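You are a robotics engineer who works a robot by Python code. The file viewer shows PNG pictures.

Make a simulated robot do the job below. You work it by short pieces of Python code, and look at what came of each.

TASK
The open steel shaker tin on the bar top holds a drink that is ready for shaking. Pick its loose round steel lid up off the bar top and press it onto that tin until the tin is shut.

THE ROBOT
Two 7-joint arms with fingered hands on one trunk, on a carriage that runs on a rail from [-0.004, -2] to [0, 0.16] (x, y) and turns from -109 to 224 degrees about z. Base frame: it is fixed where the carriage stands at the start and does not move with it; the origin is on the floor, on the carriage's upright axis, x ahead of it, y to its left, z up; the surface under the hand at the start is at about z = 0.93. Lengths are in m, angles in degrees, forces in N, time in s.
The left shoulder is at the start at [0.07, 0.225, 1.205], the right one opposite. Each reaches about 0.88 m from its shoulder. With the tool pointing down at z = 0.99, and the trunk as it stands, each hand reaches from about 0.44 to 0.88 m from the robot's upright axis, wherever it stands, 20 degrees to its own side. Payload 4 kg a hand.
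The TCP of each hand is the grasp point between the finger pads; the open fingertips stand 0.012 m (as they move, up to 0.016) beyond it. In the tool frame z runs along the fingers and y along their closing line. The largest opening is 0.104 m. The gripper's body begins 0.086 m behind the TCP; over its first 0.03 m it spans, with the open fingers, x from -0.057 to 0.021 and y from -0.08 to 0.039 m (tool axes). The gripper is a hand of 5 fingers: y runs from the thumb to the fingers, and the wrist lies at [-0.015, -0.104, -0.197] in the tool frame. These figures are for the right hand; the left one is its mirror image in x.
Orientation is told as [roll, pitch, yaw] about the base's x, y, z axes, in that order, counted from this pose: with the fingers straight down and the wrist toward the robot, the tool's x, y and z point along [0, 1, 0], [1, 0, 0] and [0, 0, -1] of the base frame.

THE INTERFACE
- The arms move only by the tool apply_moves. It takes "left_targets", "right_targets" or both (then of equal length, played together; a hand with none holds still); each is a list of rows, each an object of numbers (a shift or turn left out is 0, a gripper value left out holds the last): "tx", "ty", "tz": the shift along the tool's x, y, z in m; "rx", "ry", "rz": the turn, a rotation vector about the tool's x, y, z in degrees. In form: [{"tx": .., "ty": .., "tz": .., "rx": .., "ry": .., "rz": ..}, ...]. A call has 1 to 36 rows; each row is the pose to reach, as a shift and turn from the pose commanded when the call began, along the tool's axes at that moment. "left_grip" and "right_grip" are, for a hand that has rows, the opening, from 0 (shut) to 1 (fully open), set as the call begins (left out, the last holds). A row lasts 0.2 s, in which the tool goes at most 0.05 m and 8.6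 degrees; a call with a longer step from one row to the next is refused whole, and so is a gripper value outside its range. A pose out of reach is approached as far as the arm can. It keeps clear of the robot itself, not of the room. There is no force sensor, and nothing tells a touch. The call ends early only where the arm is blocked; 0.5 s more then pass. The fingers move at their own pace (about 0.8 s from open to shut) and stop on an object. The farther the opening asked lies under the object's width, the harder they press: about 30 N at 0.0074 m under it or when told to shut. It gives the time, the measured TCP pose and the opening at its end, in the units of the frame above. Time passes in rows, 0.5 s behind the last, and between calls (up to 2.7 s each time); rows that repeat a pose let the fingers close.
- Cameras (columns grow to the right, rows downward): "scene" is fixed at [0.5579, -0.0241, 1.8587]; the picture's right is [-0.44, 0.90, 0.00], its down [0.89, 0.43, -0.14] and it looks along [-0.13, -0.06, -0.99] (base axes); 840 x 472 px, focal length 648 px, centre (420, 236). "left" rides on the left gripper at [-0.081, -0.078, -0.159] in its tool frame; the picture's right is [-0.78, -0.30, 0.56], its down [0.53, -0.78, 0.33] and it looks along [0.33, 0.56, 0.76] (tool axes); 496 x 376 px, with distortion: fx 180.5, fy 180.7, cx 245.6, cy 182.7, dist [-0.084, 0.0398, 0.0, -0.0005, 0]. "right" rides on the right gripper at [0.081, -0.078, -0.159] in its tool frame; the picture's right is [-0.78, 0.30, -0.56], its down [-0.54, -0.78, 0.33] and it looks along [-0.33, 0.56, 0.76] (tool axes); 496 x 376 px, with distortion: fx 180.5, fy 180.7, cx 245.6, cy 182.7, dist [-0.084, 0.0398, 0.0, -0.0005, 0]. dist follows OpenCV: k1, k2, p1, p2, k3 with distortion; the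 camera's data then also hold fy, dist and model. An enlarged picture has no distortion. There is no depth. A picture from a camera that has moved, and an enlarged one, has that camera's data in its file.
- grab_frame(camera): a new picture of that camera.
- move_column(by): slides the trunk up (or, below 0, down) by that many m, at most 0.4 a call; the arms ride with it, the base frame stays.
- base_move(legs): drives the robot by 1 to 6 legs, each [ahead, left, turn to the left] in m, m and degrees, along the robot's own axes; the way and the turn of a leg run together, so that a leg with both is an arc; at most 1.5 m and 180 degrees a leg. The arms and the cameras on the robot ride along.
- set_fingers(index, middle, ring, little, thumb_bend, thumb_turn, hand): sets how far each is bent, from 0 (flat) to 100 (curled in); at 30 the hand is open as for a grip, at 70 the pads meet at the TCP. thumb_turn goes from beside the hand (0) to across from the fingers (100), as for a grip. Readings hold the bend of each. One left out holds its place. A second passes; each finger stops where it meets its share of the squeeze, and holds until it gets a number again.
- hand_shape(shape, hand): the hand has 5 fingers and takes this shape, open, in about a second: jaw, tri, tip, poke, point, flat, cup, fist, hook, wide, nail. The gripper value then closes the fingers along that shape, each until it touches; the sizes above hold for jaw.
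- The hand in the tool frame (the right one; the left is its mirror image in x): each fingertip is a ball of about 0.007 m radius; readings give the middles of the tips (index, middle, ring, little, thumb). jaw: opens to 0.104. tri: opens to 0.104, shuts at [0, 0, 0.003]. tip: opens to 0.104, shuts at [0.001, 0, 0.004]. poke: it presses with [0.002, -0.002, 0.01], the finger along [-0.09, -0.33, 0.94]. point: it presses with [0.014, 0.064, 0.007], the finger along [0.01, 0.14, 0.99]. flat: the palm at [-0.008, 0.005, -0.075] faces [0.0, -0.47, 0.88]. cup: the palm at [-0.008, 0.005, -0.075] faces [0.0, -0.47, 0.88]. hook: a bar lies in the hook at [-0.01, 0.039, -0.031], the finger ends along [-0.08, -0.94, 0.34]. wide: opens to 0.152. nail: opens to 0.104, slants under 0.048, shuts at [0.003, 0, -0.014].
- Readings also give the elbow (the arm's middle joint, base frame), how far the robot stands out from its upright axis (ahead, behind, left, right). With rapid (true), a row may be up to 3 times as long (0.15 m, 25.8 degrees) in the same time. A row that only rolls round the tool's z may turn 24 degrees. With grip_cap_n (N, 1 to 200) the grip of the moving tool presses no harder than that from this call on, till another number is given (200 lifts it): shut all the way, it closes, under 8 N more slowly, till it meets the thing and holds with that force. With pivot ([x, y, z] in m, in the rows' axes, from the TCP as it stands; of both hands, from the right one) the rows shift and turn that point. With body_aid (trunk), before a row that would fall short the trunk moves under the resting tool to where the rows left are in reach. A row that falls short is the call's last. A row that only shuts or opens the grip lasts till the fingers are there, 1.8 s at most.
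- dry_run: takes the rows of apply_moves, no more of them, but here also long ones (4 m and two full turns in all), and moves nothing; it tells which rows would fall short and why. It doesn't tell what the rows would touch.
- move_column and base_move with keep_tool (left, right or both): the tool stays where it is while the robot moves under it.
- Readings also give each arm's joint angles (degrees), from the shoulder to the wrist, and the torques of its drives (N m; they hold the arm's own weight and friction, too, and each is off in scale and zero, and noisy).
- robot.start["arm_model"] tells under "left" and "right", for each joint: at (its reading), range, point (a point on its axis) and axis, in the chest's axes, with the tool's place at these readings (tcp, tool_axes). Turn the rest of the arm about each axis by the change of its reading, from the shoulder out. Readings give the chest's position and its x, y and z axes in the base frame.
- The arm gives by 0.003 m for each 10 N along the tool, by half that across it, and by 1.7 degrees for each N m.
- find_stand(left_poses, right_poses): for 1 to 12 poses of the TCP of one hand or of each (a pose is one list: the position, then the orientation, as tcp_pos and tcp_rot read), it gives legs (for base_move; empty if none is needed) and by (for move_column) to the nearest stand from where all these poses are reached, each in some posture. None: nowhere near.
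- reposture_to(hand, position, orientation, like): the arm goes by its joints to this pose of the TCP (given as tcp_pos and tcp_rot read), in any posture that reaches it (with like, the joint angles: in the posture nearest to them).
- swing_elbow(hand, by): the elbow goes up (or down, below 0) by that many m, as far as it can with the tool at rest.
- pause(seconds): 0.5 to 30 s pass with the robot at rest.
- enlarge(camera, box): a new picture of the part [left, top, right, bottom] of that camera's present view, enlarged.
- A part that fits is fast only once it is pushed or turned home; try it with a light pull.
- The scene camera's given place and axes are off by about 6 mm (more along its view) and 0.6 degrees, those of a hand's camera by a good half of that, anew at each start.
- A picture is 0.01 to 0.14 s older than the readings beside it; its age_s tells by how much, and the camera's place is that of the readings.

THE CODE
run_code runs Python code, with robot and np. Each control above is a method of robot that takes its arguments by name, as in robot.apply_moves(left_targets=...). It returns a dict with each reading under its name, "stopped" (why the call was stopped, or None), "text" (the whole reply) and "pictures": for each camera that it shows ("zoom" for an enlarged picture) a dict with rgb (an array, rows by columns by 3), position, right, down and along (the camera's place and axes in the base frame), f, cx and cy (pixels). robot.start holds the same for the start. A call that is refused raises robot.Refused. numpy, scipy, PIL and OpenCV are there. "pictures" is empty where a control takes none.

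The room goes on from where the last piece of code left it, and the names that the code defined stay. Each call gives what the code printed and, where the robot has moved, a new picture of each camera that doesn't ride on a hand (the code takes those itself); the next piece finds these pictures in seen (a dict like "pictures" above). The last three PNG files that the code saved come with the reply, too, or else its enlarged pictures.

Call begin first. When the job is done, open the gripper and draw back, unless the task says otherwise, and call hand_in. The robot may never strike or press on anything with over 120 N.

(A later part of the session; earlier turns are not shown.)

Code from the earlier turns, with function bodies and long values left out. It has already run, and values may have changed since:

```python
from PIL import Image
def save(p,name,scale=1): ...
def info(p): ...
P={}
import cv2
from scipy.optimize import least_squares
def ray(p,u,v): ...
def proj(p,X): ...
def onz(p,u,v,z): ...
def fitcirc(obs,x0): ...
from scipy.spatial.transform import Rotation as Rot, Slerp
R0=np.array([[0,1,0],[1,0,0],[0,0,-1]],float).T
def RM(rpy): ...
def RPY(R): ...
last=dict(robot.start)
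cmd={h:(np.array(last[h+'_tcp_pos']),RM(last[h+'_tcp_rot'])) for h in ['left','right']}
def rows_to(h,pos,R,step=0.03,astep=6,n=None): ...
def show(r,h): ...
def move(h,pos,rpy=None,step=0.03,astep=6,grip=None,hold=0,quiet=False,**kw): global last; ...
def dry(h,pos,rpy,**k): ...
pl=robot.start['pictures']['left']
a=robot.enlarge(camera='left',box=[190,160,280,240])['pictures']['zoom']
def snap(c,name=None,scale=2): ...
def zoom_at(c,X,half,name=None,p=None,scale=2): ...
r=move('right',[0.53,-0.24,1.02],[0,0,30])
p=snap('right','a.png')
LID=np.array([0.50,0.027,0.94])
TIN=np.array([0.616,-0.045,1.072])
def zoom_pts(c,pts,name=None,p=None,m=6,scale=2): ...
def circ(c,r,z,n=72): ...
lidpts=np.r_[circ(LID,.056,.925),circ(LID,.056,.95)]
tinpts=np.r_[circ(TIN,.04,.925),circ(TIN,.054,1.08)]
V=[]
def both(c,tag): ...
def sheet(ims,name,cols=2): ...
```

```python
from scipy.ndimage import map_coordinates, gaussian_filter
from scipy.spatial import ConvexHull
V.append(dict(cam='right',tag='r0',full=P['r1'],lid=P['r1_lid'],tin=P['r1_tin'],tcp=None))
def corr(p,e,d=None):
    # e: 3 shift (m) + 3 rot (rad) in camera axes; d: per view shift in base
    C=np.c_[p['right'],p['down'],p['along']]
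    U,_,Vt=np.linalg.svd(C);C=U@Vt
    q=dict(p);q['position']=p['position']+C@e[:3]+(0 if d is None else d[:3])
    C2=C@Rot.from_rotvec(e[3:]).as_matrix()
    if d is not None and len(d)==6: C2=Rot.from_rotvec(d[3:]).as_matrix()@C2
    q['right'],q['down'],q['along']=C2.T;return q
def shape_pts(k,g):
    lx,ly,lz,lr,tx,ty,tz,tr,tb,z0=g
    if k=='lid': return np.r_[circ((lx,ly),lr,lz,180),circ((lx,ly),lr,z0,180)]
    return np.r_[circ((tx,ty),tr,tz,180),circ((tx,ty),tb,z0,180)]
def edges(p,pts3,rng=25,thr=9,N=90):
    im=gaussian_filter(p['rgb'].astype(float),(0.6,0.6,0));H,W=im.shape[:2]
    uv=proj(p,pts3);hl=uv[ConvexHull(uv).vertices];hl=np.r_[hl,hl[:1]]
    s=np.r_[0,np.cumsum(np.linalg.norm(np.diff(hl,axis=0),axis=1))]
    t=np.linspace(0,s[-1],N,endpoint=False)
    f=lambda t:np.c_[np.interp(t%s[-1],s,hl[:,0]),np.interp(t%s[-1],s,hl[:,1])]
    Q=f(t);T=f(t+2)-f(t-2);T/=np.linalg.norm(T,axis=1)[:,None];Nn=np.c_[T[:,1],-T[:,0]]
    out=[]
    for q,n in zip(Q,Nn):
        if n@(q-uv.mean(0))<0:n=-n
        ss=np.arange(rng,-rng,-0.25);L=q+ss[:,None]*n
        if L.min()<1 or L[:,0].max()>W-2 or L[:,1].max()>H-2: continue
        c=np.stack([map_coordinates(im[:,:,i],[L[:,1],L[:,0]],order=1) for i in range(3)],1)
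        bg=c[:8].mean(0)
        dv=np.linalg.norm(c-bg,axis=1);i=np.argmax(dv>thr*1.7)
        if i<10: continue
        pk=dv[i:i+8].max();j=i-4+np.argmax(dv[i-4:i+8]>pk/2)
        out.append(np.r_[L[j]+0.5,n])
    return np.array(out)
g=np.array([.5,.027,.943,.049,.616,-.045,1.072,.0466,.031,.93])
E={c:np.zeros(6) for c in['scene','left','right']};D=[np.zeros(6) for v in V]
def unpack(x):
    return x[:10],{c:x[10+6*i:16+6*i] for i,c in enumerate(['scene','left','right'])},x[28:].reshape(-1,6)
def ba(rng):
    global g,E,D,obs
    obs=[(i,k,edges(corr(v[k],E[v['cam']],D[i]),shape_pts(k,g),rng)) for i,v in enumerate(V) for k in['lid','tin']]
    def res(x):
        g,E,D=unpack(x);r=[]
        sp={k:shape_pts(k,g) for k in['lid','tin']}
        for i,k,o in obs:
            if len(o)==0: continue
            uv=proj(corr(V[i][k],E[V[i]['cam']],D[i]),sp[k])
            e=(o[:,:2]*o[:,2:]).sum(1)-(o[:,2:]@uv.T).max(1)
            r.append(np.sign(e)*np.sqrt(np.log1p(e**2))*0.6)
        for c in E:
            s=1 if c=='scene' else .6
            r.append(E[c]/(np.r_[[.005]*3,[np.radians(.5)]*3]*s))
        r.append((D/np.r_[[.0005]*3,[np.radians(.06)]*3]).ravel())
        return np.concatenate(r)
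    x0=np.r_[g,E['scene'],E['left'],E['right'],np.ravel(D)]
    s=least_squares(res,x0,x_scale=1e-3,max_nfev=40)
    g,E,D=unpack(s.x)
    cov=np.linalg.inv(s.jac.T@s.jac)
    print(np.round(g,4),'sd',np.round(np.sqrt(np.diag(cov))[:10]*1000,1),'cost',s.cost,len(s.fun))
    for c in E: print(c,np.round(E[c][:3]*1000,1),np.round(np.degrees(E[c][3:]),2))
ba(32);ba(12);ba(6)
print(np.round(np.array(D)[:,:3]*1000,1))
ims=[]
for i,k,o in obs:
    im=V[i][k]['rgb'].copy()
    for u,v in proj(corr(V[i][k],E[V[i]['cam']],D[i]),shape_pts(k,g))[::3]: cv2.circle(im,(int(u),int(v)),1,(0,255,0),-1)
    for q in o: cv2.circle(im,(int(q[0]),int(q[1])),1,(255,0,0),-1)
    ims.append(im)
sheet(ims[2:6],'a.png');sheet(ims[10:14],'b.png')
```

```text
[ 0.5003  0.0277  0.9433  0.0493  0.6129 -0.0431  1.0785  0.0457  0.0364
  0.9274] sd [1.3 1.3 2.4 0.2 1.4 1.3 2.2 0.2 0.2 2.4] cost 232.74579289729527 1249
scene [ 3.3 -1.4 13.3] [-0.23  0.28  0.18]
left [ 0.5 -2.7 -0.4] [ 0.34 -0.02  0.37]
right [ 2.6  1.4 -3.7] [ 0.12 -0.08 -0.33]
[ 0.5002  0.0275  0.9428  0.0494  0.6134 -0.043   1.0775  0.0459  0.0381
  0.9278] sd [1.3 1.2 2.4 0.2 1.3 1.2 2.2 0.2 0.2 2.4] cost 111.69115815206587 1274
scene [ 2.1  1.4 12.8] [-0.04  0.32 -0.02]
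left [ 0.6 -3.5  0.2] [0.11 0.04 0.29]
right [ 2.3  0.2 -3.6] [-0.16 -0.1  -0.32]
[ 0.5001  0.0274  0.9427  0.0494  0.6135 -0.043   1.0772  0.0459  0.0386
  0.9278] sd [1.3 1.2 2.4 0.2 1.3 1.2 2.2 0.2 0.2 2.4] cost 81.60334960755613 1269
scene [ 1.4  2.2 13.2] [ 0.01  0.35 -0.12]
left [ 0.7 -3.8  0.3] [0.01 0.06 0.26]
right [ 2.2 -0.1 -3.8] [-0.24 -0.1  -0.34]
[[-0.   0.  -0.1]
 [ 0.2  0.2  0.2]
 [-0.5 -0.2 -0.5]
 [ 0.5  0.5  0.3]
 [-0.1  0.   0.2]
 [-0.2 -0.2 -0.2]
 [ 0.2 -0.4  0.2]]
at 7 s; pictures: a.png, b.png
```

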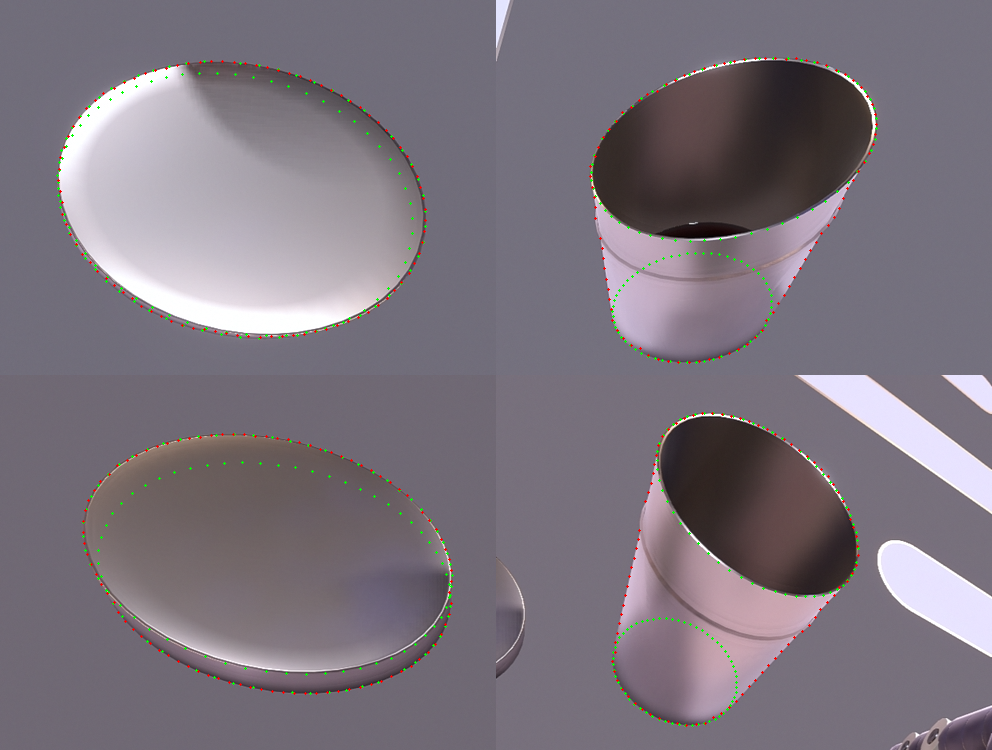

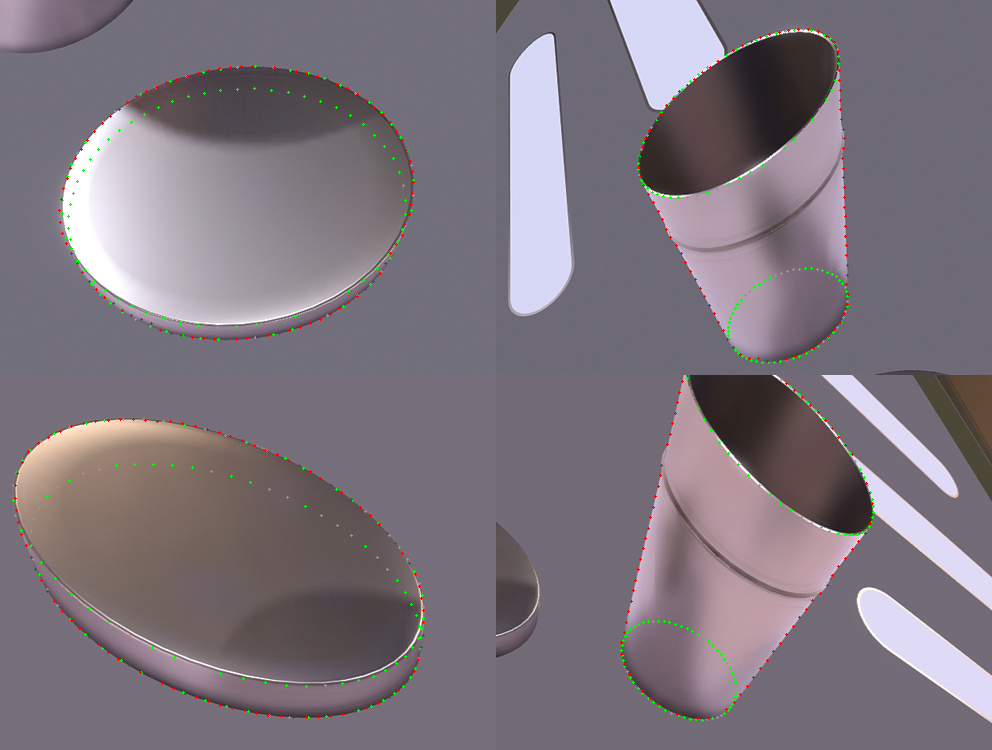

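```python
for pos,rpy in [([0.58,0.20,1.05],[0,-35,-35]),([0.58,0.20,1.05],[0,-45,-35]),([0.60,0.19,1.05],[0,-45,-45])]:
    dry('left',pos,rpy)
    R=RM(rpy);print('cam',np.array(pos)+R@[-.081,-.078,-.159],'wrist',np.array(pos)+R@[.015,-.104,-.197])
for yaw in [35,45,55]:
    dry('right',[0.5,0.027,.945],[0,0,yaw])
for yaw in [10,20,30,40]:
    dry('right',[0.6135,-.043,1.07],[0,0,yaw])
```

```text
every row is in reach
left fingertips at the last pose, as now bent (base frame): [[0.616, 0.167, 1.081], [0.627, 0.18, 1.081], [0.636, 0.195, 1.085], [0.633, 0.214, 1.098], [0.54, 0.227, 1.015]]
cam [0.40649596 0.2226061  1.13550621] wrist [0.42625888 0.32596231 1.151721  ]
every row is in reach
left fingertips at the last pose, as now bent (base frame): [[0.611, 0.17, 1.089], [0.622, 0.183, 1.089], [0.63, 0.198, 1.093], [0.626, 0.22, 1.104], [0.546, 0.223, 1.007]]
cam [0.39626328 0.22977109 1.10727565] wrist [0.41425603 0.3343668  1.11576093]
every row is in reach
left fingertips at the last pose, as now bent (base frame): [[0.625, 0.155, 1.089], [0.638, 0.166, 1.089], [0.649, 0.18, 1.093], [0.649, 0.201, 1.104], [0.571, 0.218, 1.007]]
cam [0.42422435 0.25122435 1.10727565] wrist [0.4601066  0.3511066  1.11576093]
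every row is in reach
right fingertips at the last pose, as now bent (base frame): [[0.542, 0.063, 0.941], [0.553, 0.05, 0.94], [0.563, 0.036, 0.944], [0.57, 0.023, 0.963], [0.45, -0.009, 0.942]]
every row is in reach
right fingertips at the last pose, as now bent (base frame): [[0.535, 0.07, 0.941], [0.548, 0.059, 0.94], [0.56, 0.047, 0.944], [0.569, 0.035, 0.963], [0.456, -0.017, 0.942]]
every row is in reach
right fingertips at the last pose, as now bent (base frame): [[0.526, 0.076, 0.941], [0.541, 0.067, 0.94], [0.555, 0.058, 0.944], [0.566, 0.047, 0.963], [0.464, -0.023, 0.942]]
every row is in reach
right fingertips at the last pose, as now bent (base frame): [[0.668, -0.028, 1.066], [0.672, -0.045, 1.065], [0.675, -0.062, 1.069], [0.675, -0.077, 1.088], [0.554, -0.055, 1.067]]
every row is in reach
right fingertips at the last pose, as now bent (base frame): [[0.664, -0.019, 1.066], [0.671, -0.035, 1.065], [0.677, -0.051, 1.069], [0.68, -0.065, 1.088], [0.556, -0.065, 1.067]]
every row is in reach
right fingertips at the last pose, as now bent (base frame): [[0.659, -0.01, 1.066], [0.668, -0.024, 1.065], [0.677, -0.039, 1.069], [0.683, -0.053, 1.088], [0.561, -0.074, 1.067]]
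every row is in reach
right fingertips at the last pose, as now bent (base frame): [[0.652, -0.003, 1.066], [0.664, -0.015, 1.065], [0.675, -0.028, 1.069], [0.683, -0.041, 1.088], [0.567, -0.082, 1.067]]
at 7 s; pictures: scene
```

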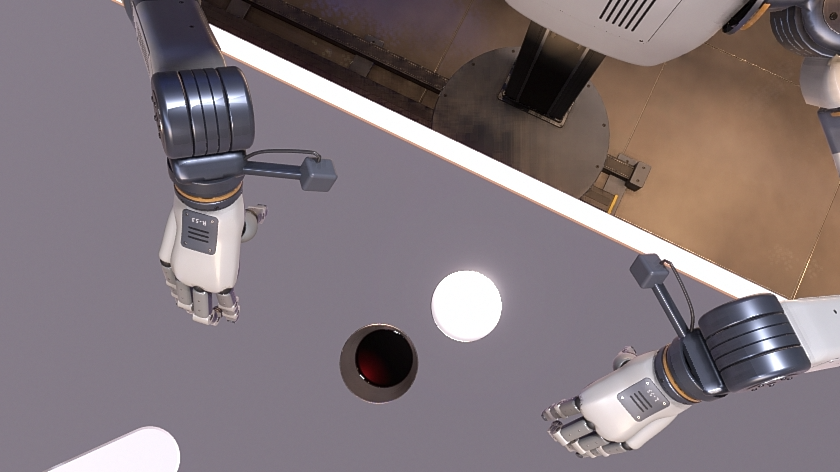

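```python
r=move('left',[0.56,0.20,1.08],[0,-25,-32]);print(r['left_elbow']);both('left','l2')
r=move('left',[0.58,0.20,1.05],[0,-45,-38]);print(r['left_elbow']);both('left','l3')
D=list(D)+[np.zeros(6)]*2
save(V[-1]['full'],'a.png',2);sheet([v[k]['rgb'] for v in V[-2:] for k in['lid','tin']],'b.png')
ba(15);ba(6)
print(np.round(np.array(D)[:,:3]*1000,1))
```

```text
t 8.4 left [0.5587, 0.1998, 1.0796] [0.0, -24.7, -31.9] w 0.1034 stopped None q [45.0, 61.7, -35.6, 121.9, 60.6, -51.8, 19.9]
[0.2043, 0.5188, 1.1064]
t 9.7 left [0.5802, 0.2014, 1.0513] [-0.3, -45.1, -37.9] w 0.1034 stopped None q [31.0, 65.7, -37.5, 116.0, 66.9, -13.2, 3.0]
[0.1613, 0.533, 1.0935]
[ 0.4985  0.0275  0.9439  0.0494  0.6118 -0.0429  1.0784  0.0459  0.0383
  0.9292] sd [0.9 1.1 1.1 0.1 0.8 1.1 1.  0.1 0.3 1.1] cost 129.3583993442634 1597
scene [ 3.1  0.4 12.1] [-0.    0.3  -0.05]
left [ 0.3 -4.2 -1.2] [-0.07  0.11  0.45]
right [ 2.2 -0.  -5. ] [-0.21 -0.17 -0.4 ]
[ 0.4984  0.0274  0.9439  0.0494  0.6119 -0.043   1.0783  0.0458  0.0386
  0.9292] sd [0.9 1.1 1.1 0.1 0.8 1.1 1.  0.1 0.1 1.1] cost 107.05075899762194 1608
scene [ 2.1  1.  12.7] [ 0.04  0.35 -0.11]
left [ 0.5 -4.3 -1.2] [-0.14  0.1   0.4 ]
right [ 2.2  0.  -5.3] [-0.26 -0.16 -0.38]
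[[-0.   0.  -0.1]
 [ 0.3  0.1  0.1]
 [-0.5 -0.1 -0.5]
 [ 0.5  0.5  0.2]
 [-0.1 -0.1  0.1]
 [-0.4 -0.5  0.1]
 [ 0.1 -0.3  0.3]
 [ 0.5  0.6 -0.2]
 [-0.4 -0.2 -0. ]]
at 10 s; pictures: scene, a.png, b.png
```

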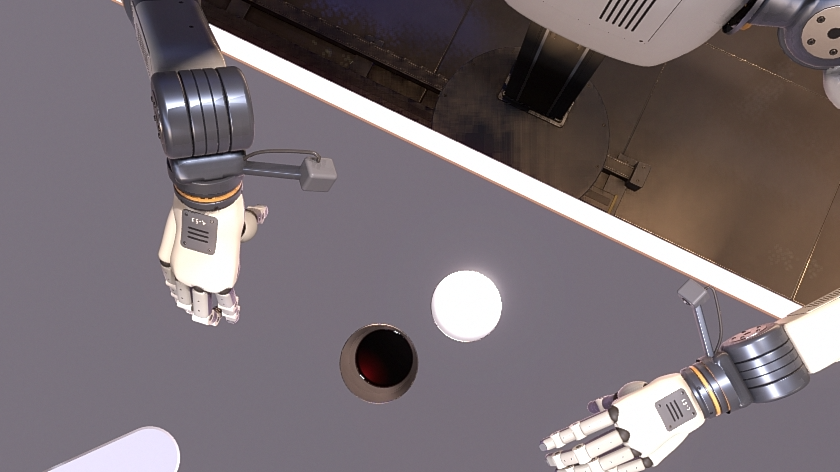

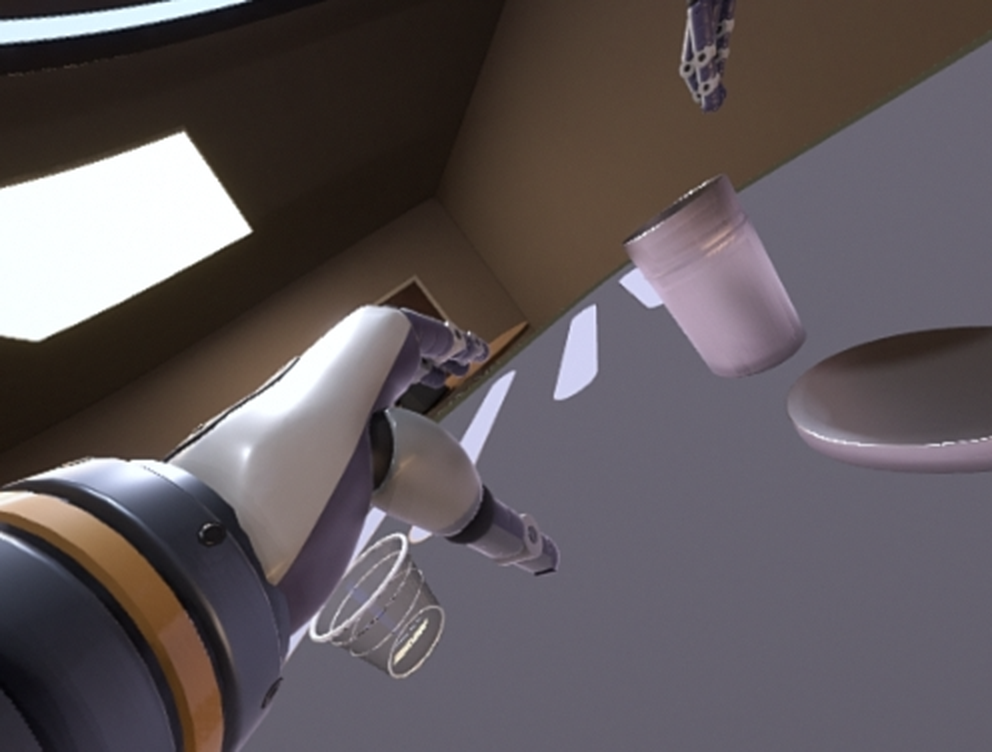

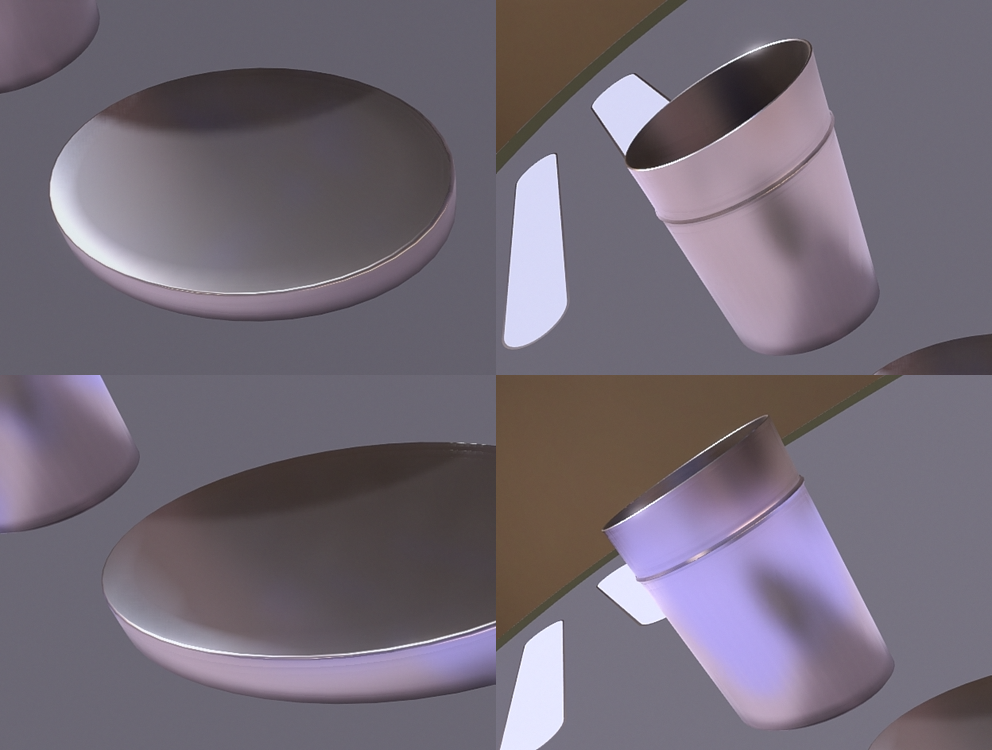

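```python
r=robot.hand_shape(shape='wide',hand='right');print(r['right_width'],r['right_bend'],r['right_fingertips'])
for gq in [1,0.85,0.75,0.68,0.62,0.55,0.8]:
    r=move('right',cmd['right'][0],grip=gq,hold=2,quiet=True)
    print(gq,r['right_width'],r['right_bend'],r['right_fingertips'])
```

```text
0.1507 [14.0, 17.0, 14.0, 5.0, 0.0, 100.0] [[0.0061, 0.0822, -0.0139], [-0.0114, 0.0819, -0.0116], [-0.0285, 0.0816, -0.0151], [-0.0456, 0.0738, -0.0329], [0.0005, -0.083, -0.0138]]
1 0.1519 [14.0, 16.0, 13.0, 0.0, 0.0, 100.0] [[0.0061, 0.0825, -0.0154], [-0.0112, 0.0831, -0.0143], [-0.0275, 0.0848, -0.0165], [-0.0457, 0.0773, -0.0375], [0.0012, -0.0841, -0.0156]]
0.85 0.1299 [24.0, 23.0, 22.0, 15.0, 0.0, 100.0] [[0.0061, 0.0707, -0.0052], [-0.0118, 0.0718, -0.0038], [-0.0278, 0.0727, -0.0076], [-0.0428, 0.0681, -0.0276], [-0.0003, -0.0709, -0.0041]]
0.75 0.1129 [28.0, 27.0, 27.0, 24.0, 38.0, 97.0] [[0.0058, 0.0642, -0.0002], [-0.0116, 0.0643, 0.0011], [-0.0271, 0.0648, -0.0028], [-0.043, 0.0617, -0.0219], [0.0001, -0.0639, -0.0008]]
0.68 0.1043 [30.0, 30.0, 30.0, 30.0, 30.0, 97.0] [[0.0058, 0.0571, 0.0031], [-0.0103, 0.0587, 0.004], [-0.027, 0.0587, 0.0001], [-0.0426, 0.0569, -0.0191], [0.0008, -0.0592, 0.0019]]
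0.62 0.093 [34.0, 33.0, 34.0, 33.0, 35.0, 98.0] [[0.0064, 0.0539, 0.0036], [-0.0107, 0.0551, 0.0045], [-0.0273, 0.0544, 0.0003], [-0.0437, 0.0542, -0.0181], [0.0001, -0.0551, 0.0033]]
0.55 0.0819 [38.0, 38.0, 38.0, 38.0, 39.0, 99.0] [[0.006, 0.0483, 0.004], [-0.0113, 0.0492, 0.0032], [-0.0273, 0.0496, 0.0002], [-0.0428, 0.0508, -0.0154], [-0.0016, -0.0486, 0.0034]]
0.8 0.122 [26.0, 25.0, 24.0, 20.0, 0.0, 98.0] [[0.006, 0.0674, -0.0021], [-0.0113, 0.0677, -0.0011], [-0.0267, 0.0683, -0.0047], [-0.0434, 0.0651, -0.0256], [0.0009, -0.068, -0.0027]]
at 20 s; pictures: scene
```

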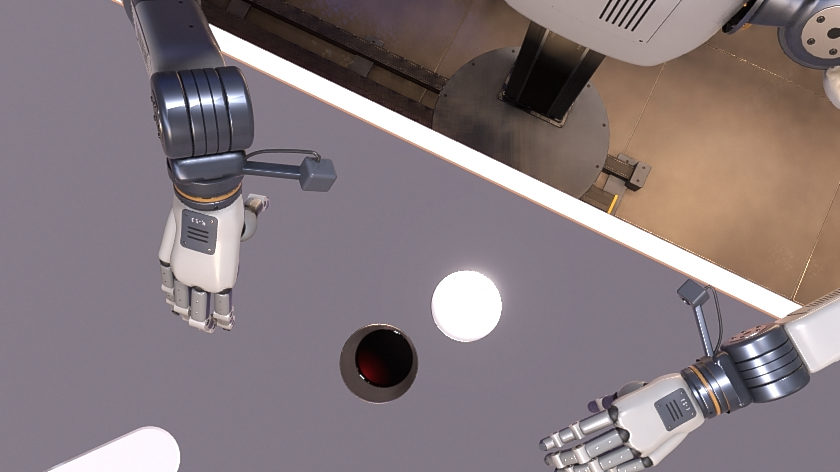

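```python
LID=np.array([g[0],g[1],g[2]]);TIN=np.array([g[4],g[5],g[6]])
Rg=RM([0,0,45]);G=LID+0.005*Rg[:,0]
move('right',[0.50,-0.10,1.15],[0,0,30])
move('right',[G[0],G[1],1.10],[0,0,45])
r=move('right',[G[0],G[1],1.00],[0,0,45],step=0.02)
print(G,r['right_elbow'])
save(snap('right'),'a.png',2);save(snap('left'),'b.png',2)
```

```text
t 21.1 right [0.4965, -0.0997, 1.1494] [-0.5, 0.0, 30.1] w 0.122 stopped None q [79.0, 37.7, -49.8, 117.8, -109.2, 96.7, -140.8]
t 22.5 right [0.4936, 0.0288, 1.0985] [-0.2, 0.1, 44.9] w 0.122 stopped None q [75.4, 21.3, -58.4, 111.3, -117.1, 89.3, -145.8]
t 24.1 right [0.4903, 0.0291, 0.9983] [-0.1, 0.0, 44.9] w 0.122 stopped None q [65.2, 24.3, -65.1, 113.3, -127.5, 80.4, -146.2]
[0.49486919 0.03092398 0.94392728] [0.3619, -0.3477, 1.0878]
at 24 s; pictures: scene, a.png, b.png
```

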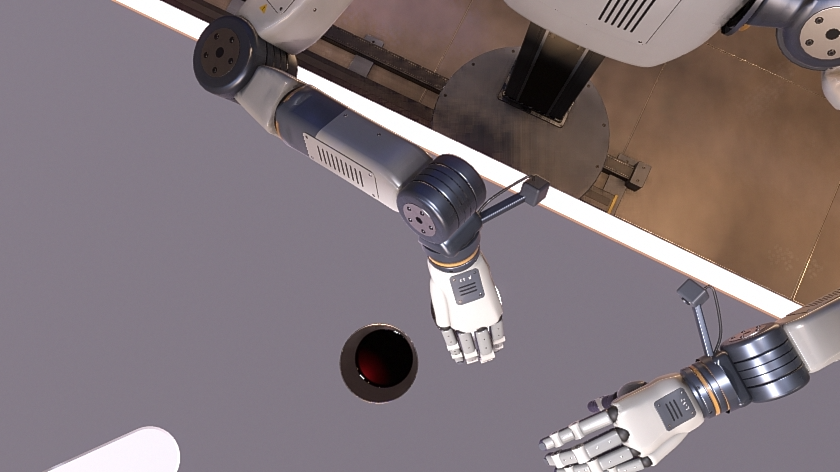

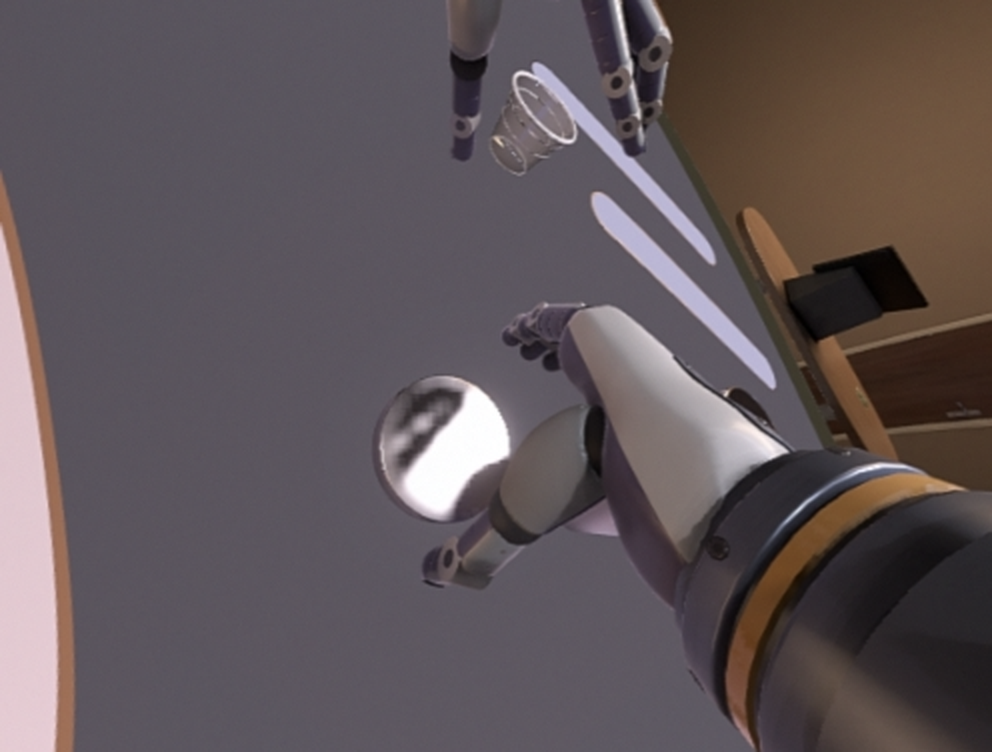

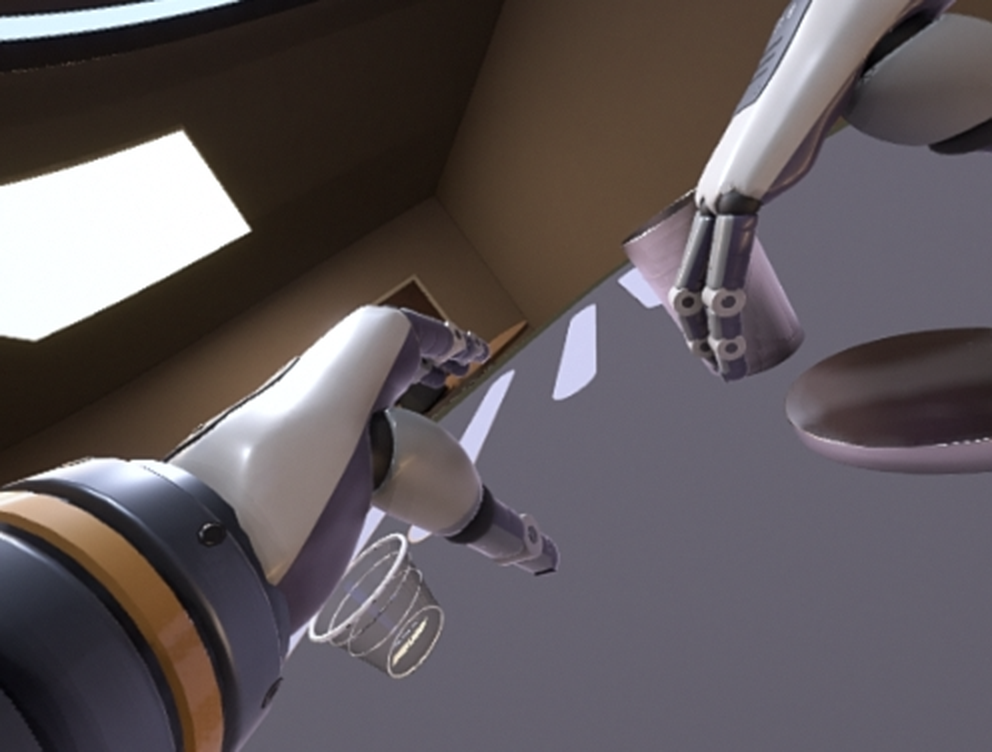

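```python
cmd['right']=(cmd['right'][0]+[-0.0027,-0.0016,-0.0012],Rot.from_euler('x',-0.1,degrees=True).as_matrix()@cmd['right'][1])
r=move('left',[0.53,0.22,1.05],[0,-45,-42]);print(r['left_elbow'])
r=move('right',[G[0],G[1],0.962],[0,0,45],step=0.01,hold=2)
def tips(r,h='right'):
    return np.array(r[h+'_tcp_pos'])+np.array(r[h+'_fingertips'])@RM(r[h+'_tcp_rot']).T
def cp(p,c): return corr(p,E[c])
def overlay(p,c,sets,name,scale=2):
    im=cv2.resize(p['rgb'],None,fx=scale,fy=scale,interpolation=cv2.INTER_CUBIC)
    for pts,col in sets:
        for u,v in proj(cp(p,c),pts): cv2.circle(im,(int(round(u*scale)),int(round(v*scale))),2 if len(pts)<10 else 1,col,-1)
    if name: Image.fromarray(im).save(name)
    return im
box=np.r_[circ(LID,.08,.925),circ(LID,.08,.98)]
for c,n in[('right','a.png'),('left','b.png')]:
    a=zoom_pts(c,box)
    overlay(a,c,[(shape_pts('lid',g)[::2],(0,255,0)),(tips(r),(255,0,0))],n)
```

```text
t 25.2 left [0.5299, 0.2192, 1.0496] [-0.3, -45.3, -41.8] w 0.1034 stopped None q [22.9, 77.1, -34.8, 120.9, 117.9, -6.1, -44.2]
[0.1174, 0.5508, 1.1382]
t 26.6 right [0.495, 0.0299, 0.9636] [-0.2, 0.0, 44.9] w 0.122 stopped None q [61.9, 24.8, -67.8, 111.7, -131.2, 76.2, -147.0]
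at 27 s; pictures: scene, a.png, b.png
```

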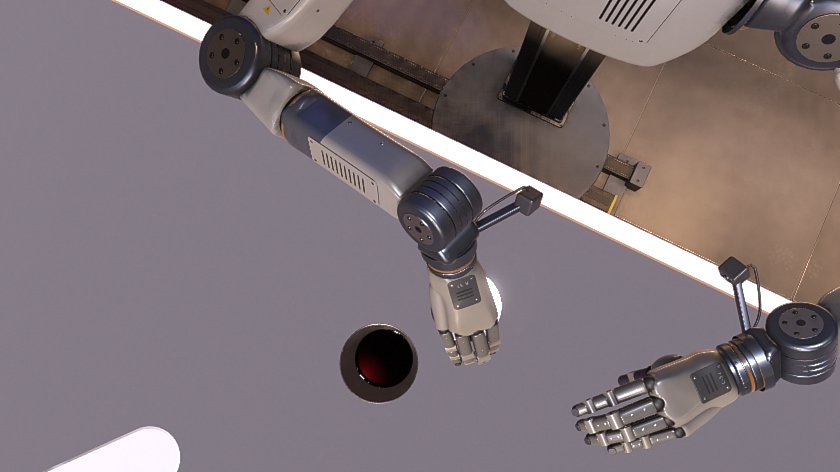

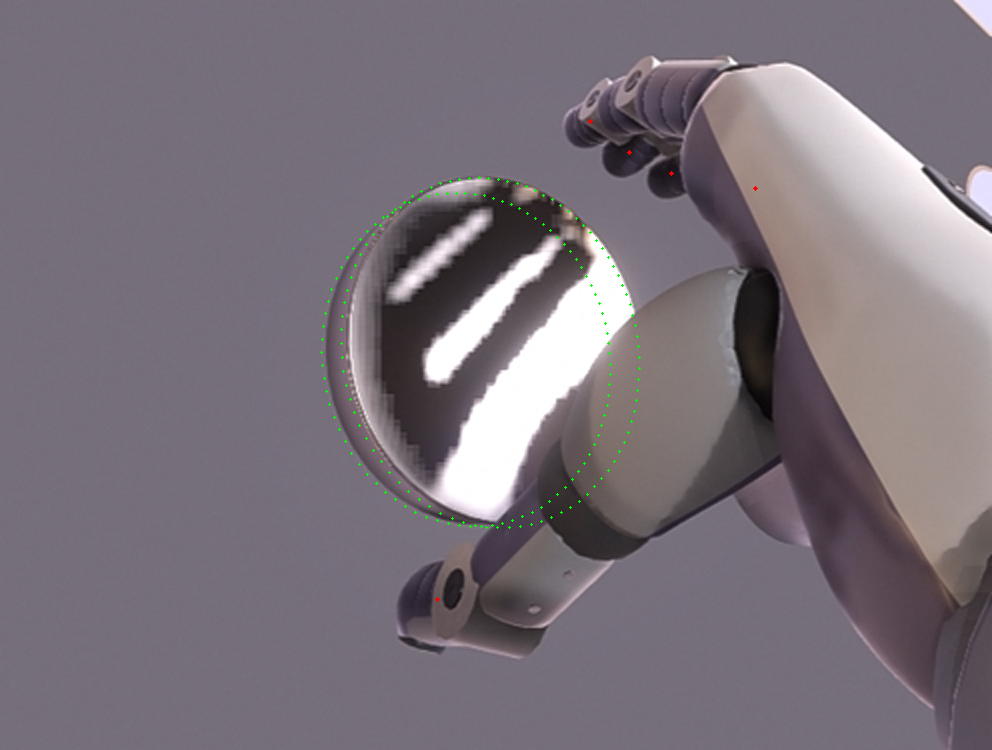

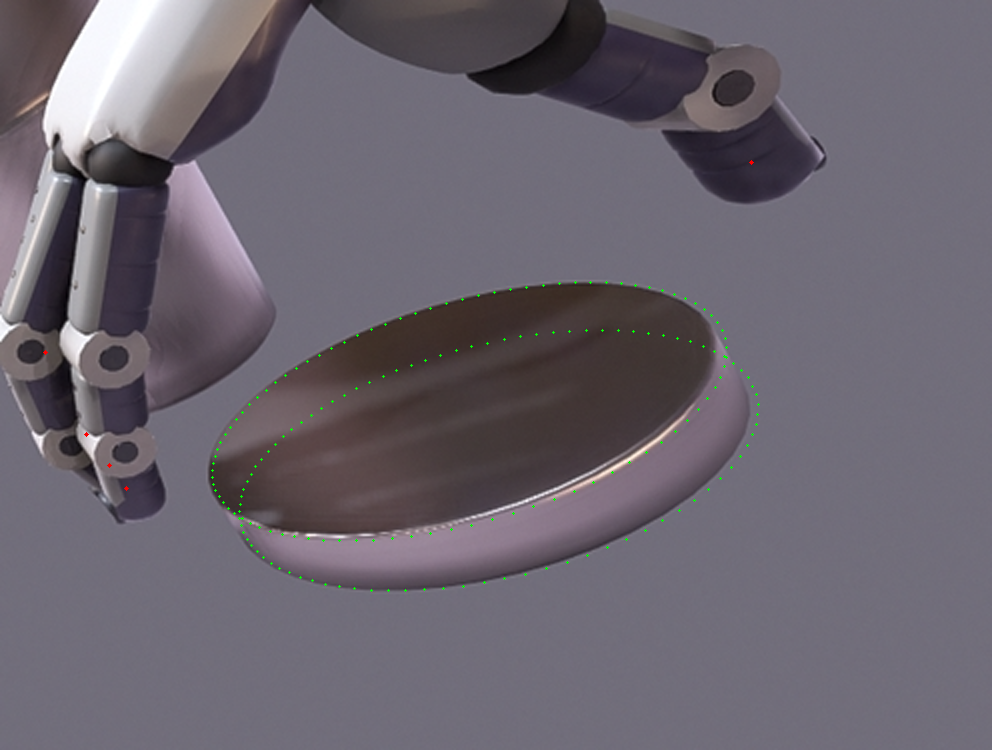

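```python
r=move('right',[G[0],G[1],0.9425],[0,0,45],step=0.005,hold=1)
r=move('right',[G[0],G[1],0.9425],[0,0,45],grip=0.72,hold=2)
print(np.round(tips(r),4),r['right_joint torques'])
box=np.r_[circ(LID,.075,.925),circ(LID,.075,.96)]
for c,n in[('right','a.png'),('left','b.png')]:
    a=zoom_pts(c,box)
    overlay(a,c,[(shape_pts('lid',g)[::2],(0,255,0)),(tips(r),(255,0,0))],n)
```

```text
t 27.7 right [0.4955, 0.0315, 0.9423] [-0.2, 0.0, 44.9] w 0.122 stopped None q [59.8, 24.8, -68.4, 111.0, -133.3, 74.7, -147.6]
t 29.3 right [0.4954, 0.0315, 0.9424] [-0.2, 0.0, 44.9] w 0.1071 stopped None q [59.8, 24.9, -68.4, 111.0, -133.3, 74.7, -147.6]
[[ 0.5354  0.0799  0.9415]
 [ 0.548   0.0675  0.9403]
 [ 0.5586  0.0565  0.944 ]
 [ 0.5691  0.0437  0.9635]
 [ 0.4484 -0.0152  0.9434]] [14.96, -0.72, 7.08, 3.38, -0.5, -0.67, 0.12]
at 29 s; pictures: scene, a.png, b.png
```

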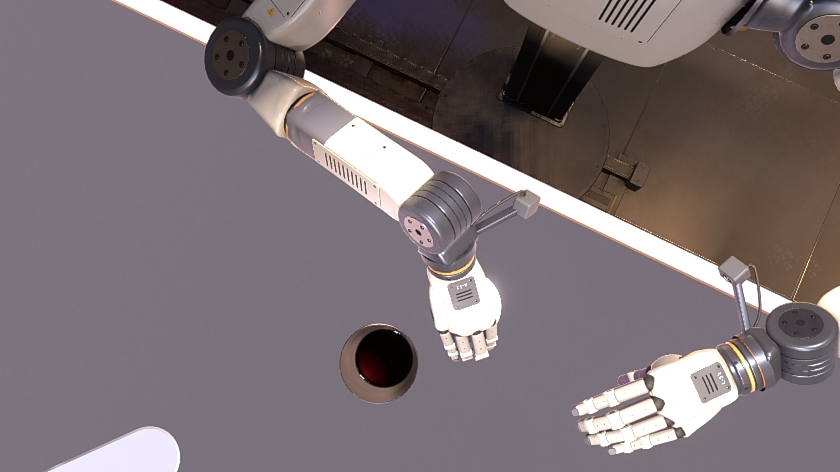

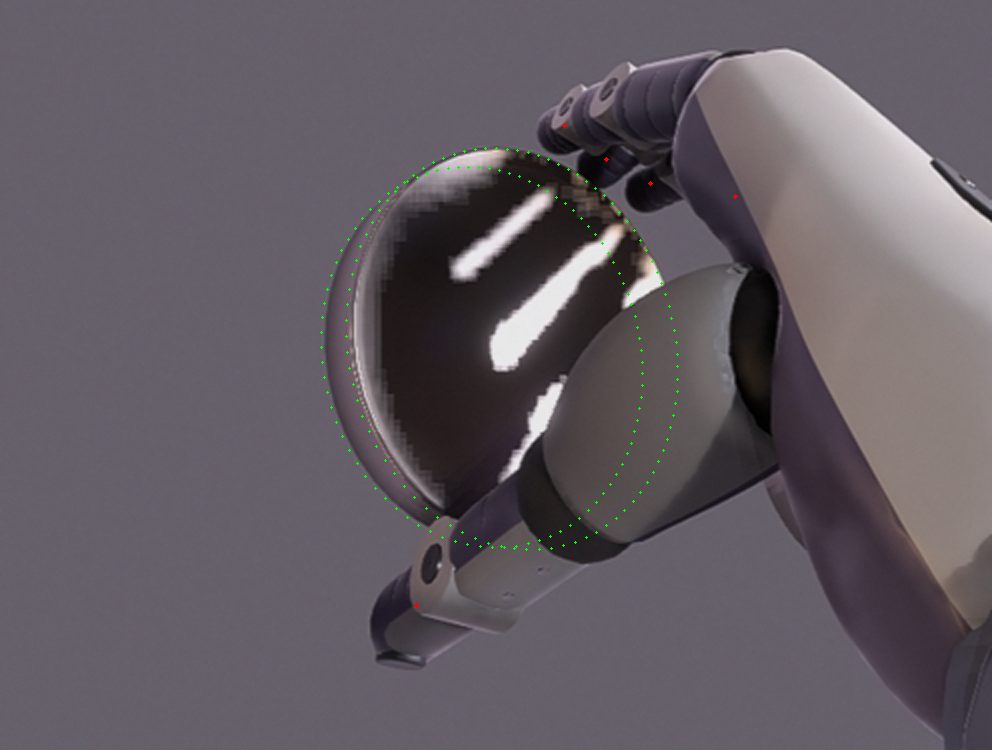

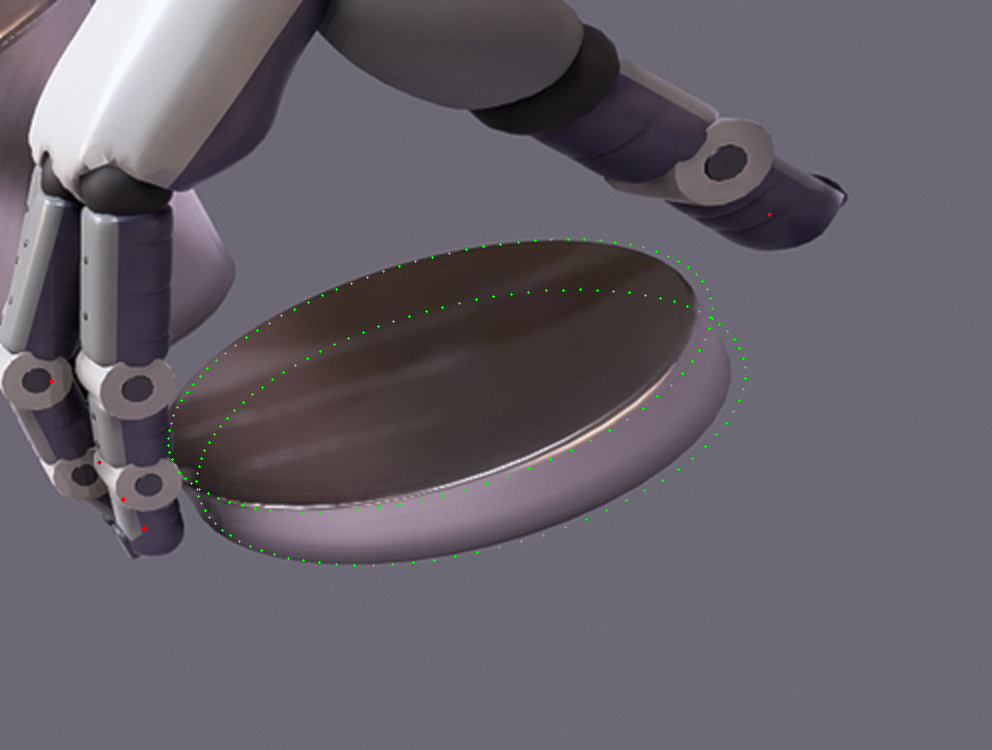

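```python
r=move('right',[G[0],G[1],0.9420],[0,0,45],grip=0.68,hold=2)
print(np.round(tips(r),4),r['right_fingertips'],r['right_bend'],r['right_joint torques'])
for c,n in[('right','a.png'),('left','b.png')]:
    a=zoom_pts(c,box)
    overlay(a,c,[(shape_pts('lid',g)[::2],(0,255,0)),(tips(r),(255,0,0))],n)
```

```text
t 30.5 right [0.4953, 0.0317, 0.9413] [-0.2, 0.0, 44.9] w 0.1028 stopped None q [59.7, 24.9, -68.5, 111.0, -133.4, 74.6, -147.6]
[[ 0.5309  0.075   0.9367]
 [ 0.5452  0.065   0.9374]
 [ 0.5564  0.0545  0.9417]
 [ 0.5663  0.0414  0.9613]
 [ 0.4525 -0.0102  0.9409]] [[0.0056, 0.0558, 0.0046], [-0.0116, 0.0589, 0.0039], [-0.027, 0.0594, -0.0003], [-0.0433, 0.0571, -0.0198], [0.0005, -0.0599, 0.0004]] [31.0, 30.0, 31.0, 30.0, 30.0, 97.0] [15.45, -0.77, 6.88, 3.4, -0.45, -0.58, 0.06]
at 30 s; pictures: scene, a.png, b.png
```

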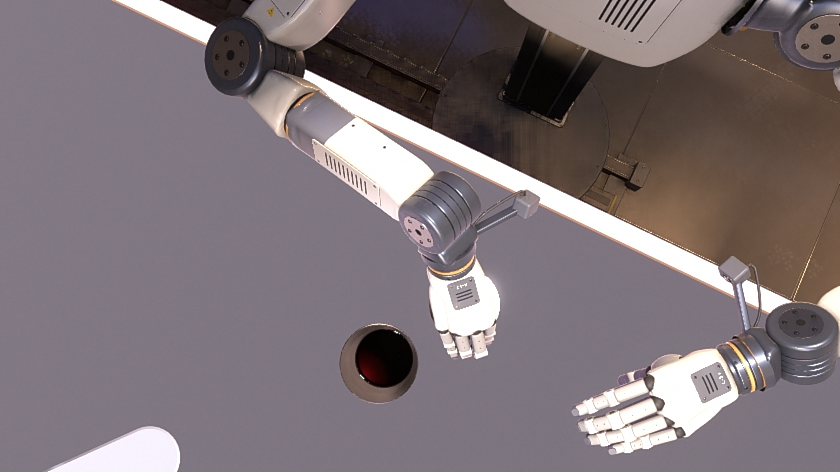

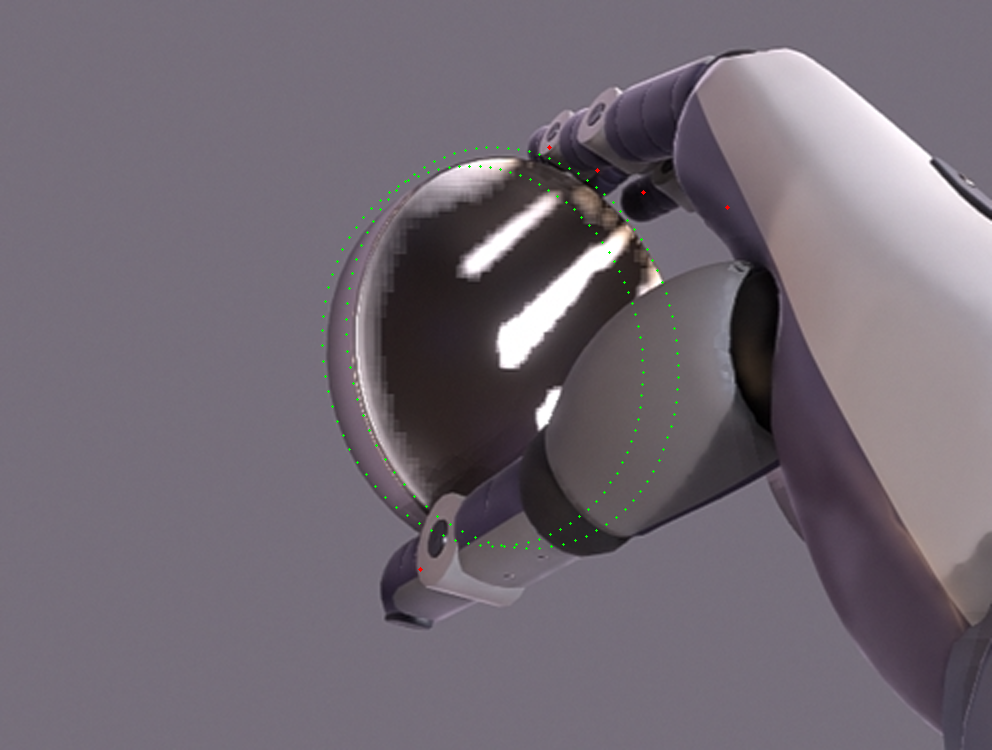

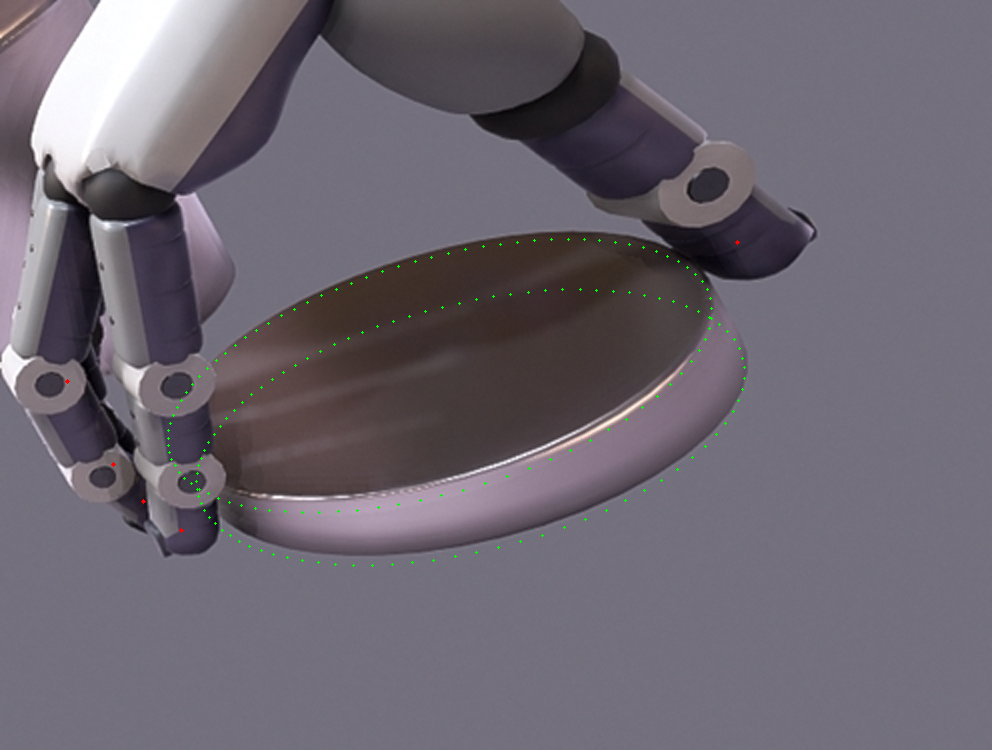

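```python
r=move('right',[G[0],G[1],0.9420],[0,0,45],grip=0.56,hold=4,grip_cap_n=20)
print(np.round(tips(r),4),r['right_fingertips'],r['right_bend'],r['right_joint torques'])
for c,n in[('right','a.png'),('left','b.png')]:
    a=zoom_pts(c,box)
    overlay(a,c,[(shape_pts('lid',g)[::2],(0,255,0)),(tips(r),(255,0,0))],n)
```

```text
t 31.7 right [0.496, 0.0327, 0.9425] [-0.2, -0.3, 45.0] w 0.0937 stopped None q [59.7, 24.9, -68.4, 111.0, -133.4, 74.4, -147.6]
[[ 0.529   0.0748  0.9387]
 [ 0.5406  0.0622  0.9389]
 [ 0.5508  0.0475  0.9426]
 [ 0.5622  0.0384  0.9592]
 [ 0.4566 -0.0058  0.9391]] [[0.0065, 0.0531, 0.0041], [-0.0107, 0.0524, 0.0039], [-0.0283, 0.0492, 0.0003], [-0.0428, 0.0509, -0.0163], [0.0007, -0.0551, 0.0031]] [33.0, 35.0, 38.0, 38.0, 36.0, 98.0] [13.98, 0.25, 5.98, 2.52, -0.48, -0.32, 0.03]
at 32 s; pictures: scene, a.png, b.png
```

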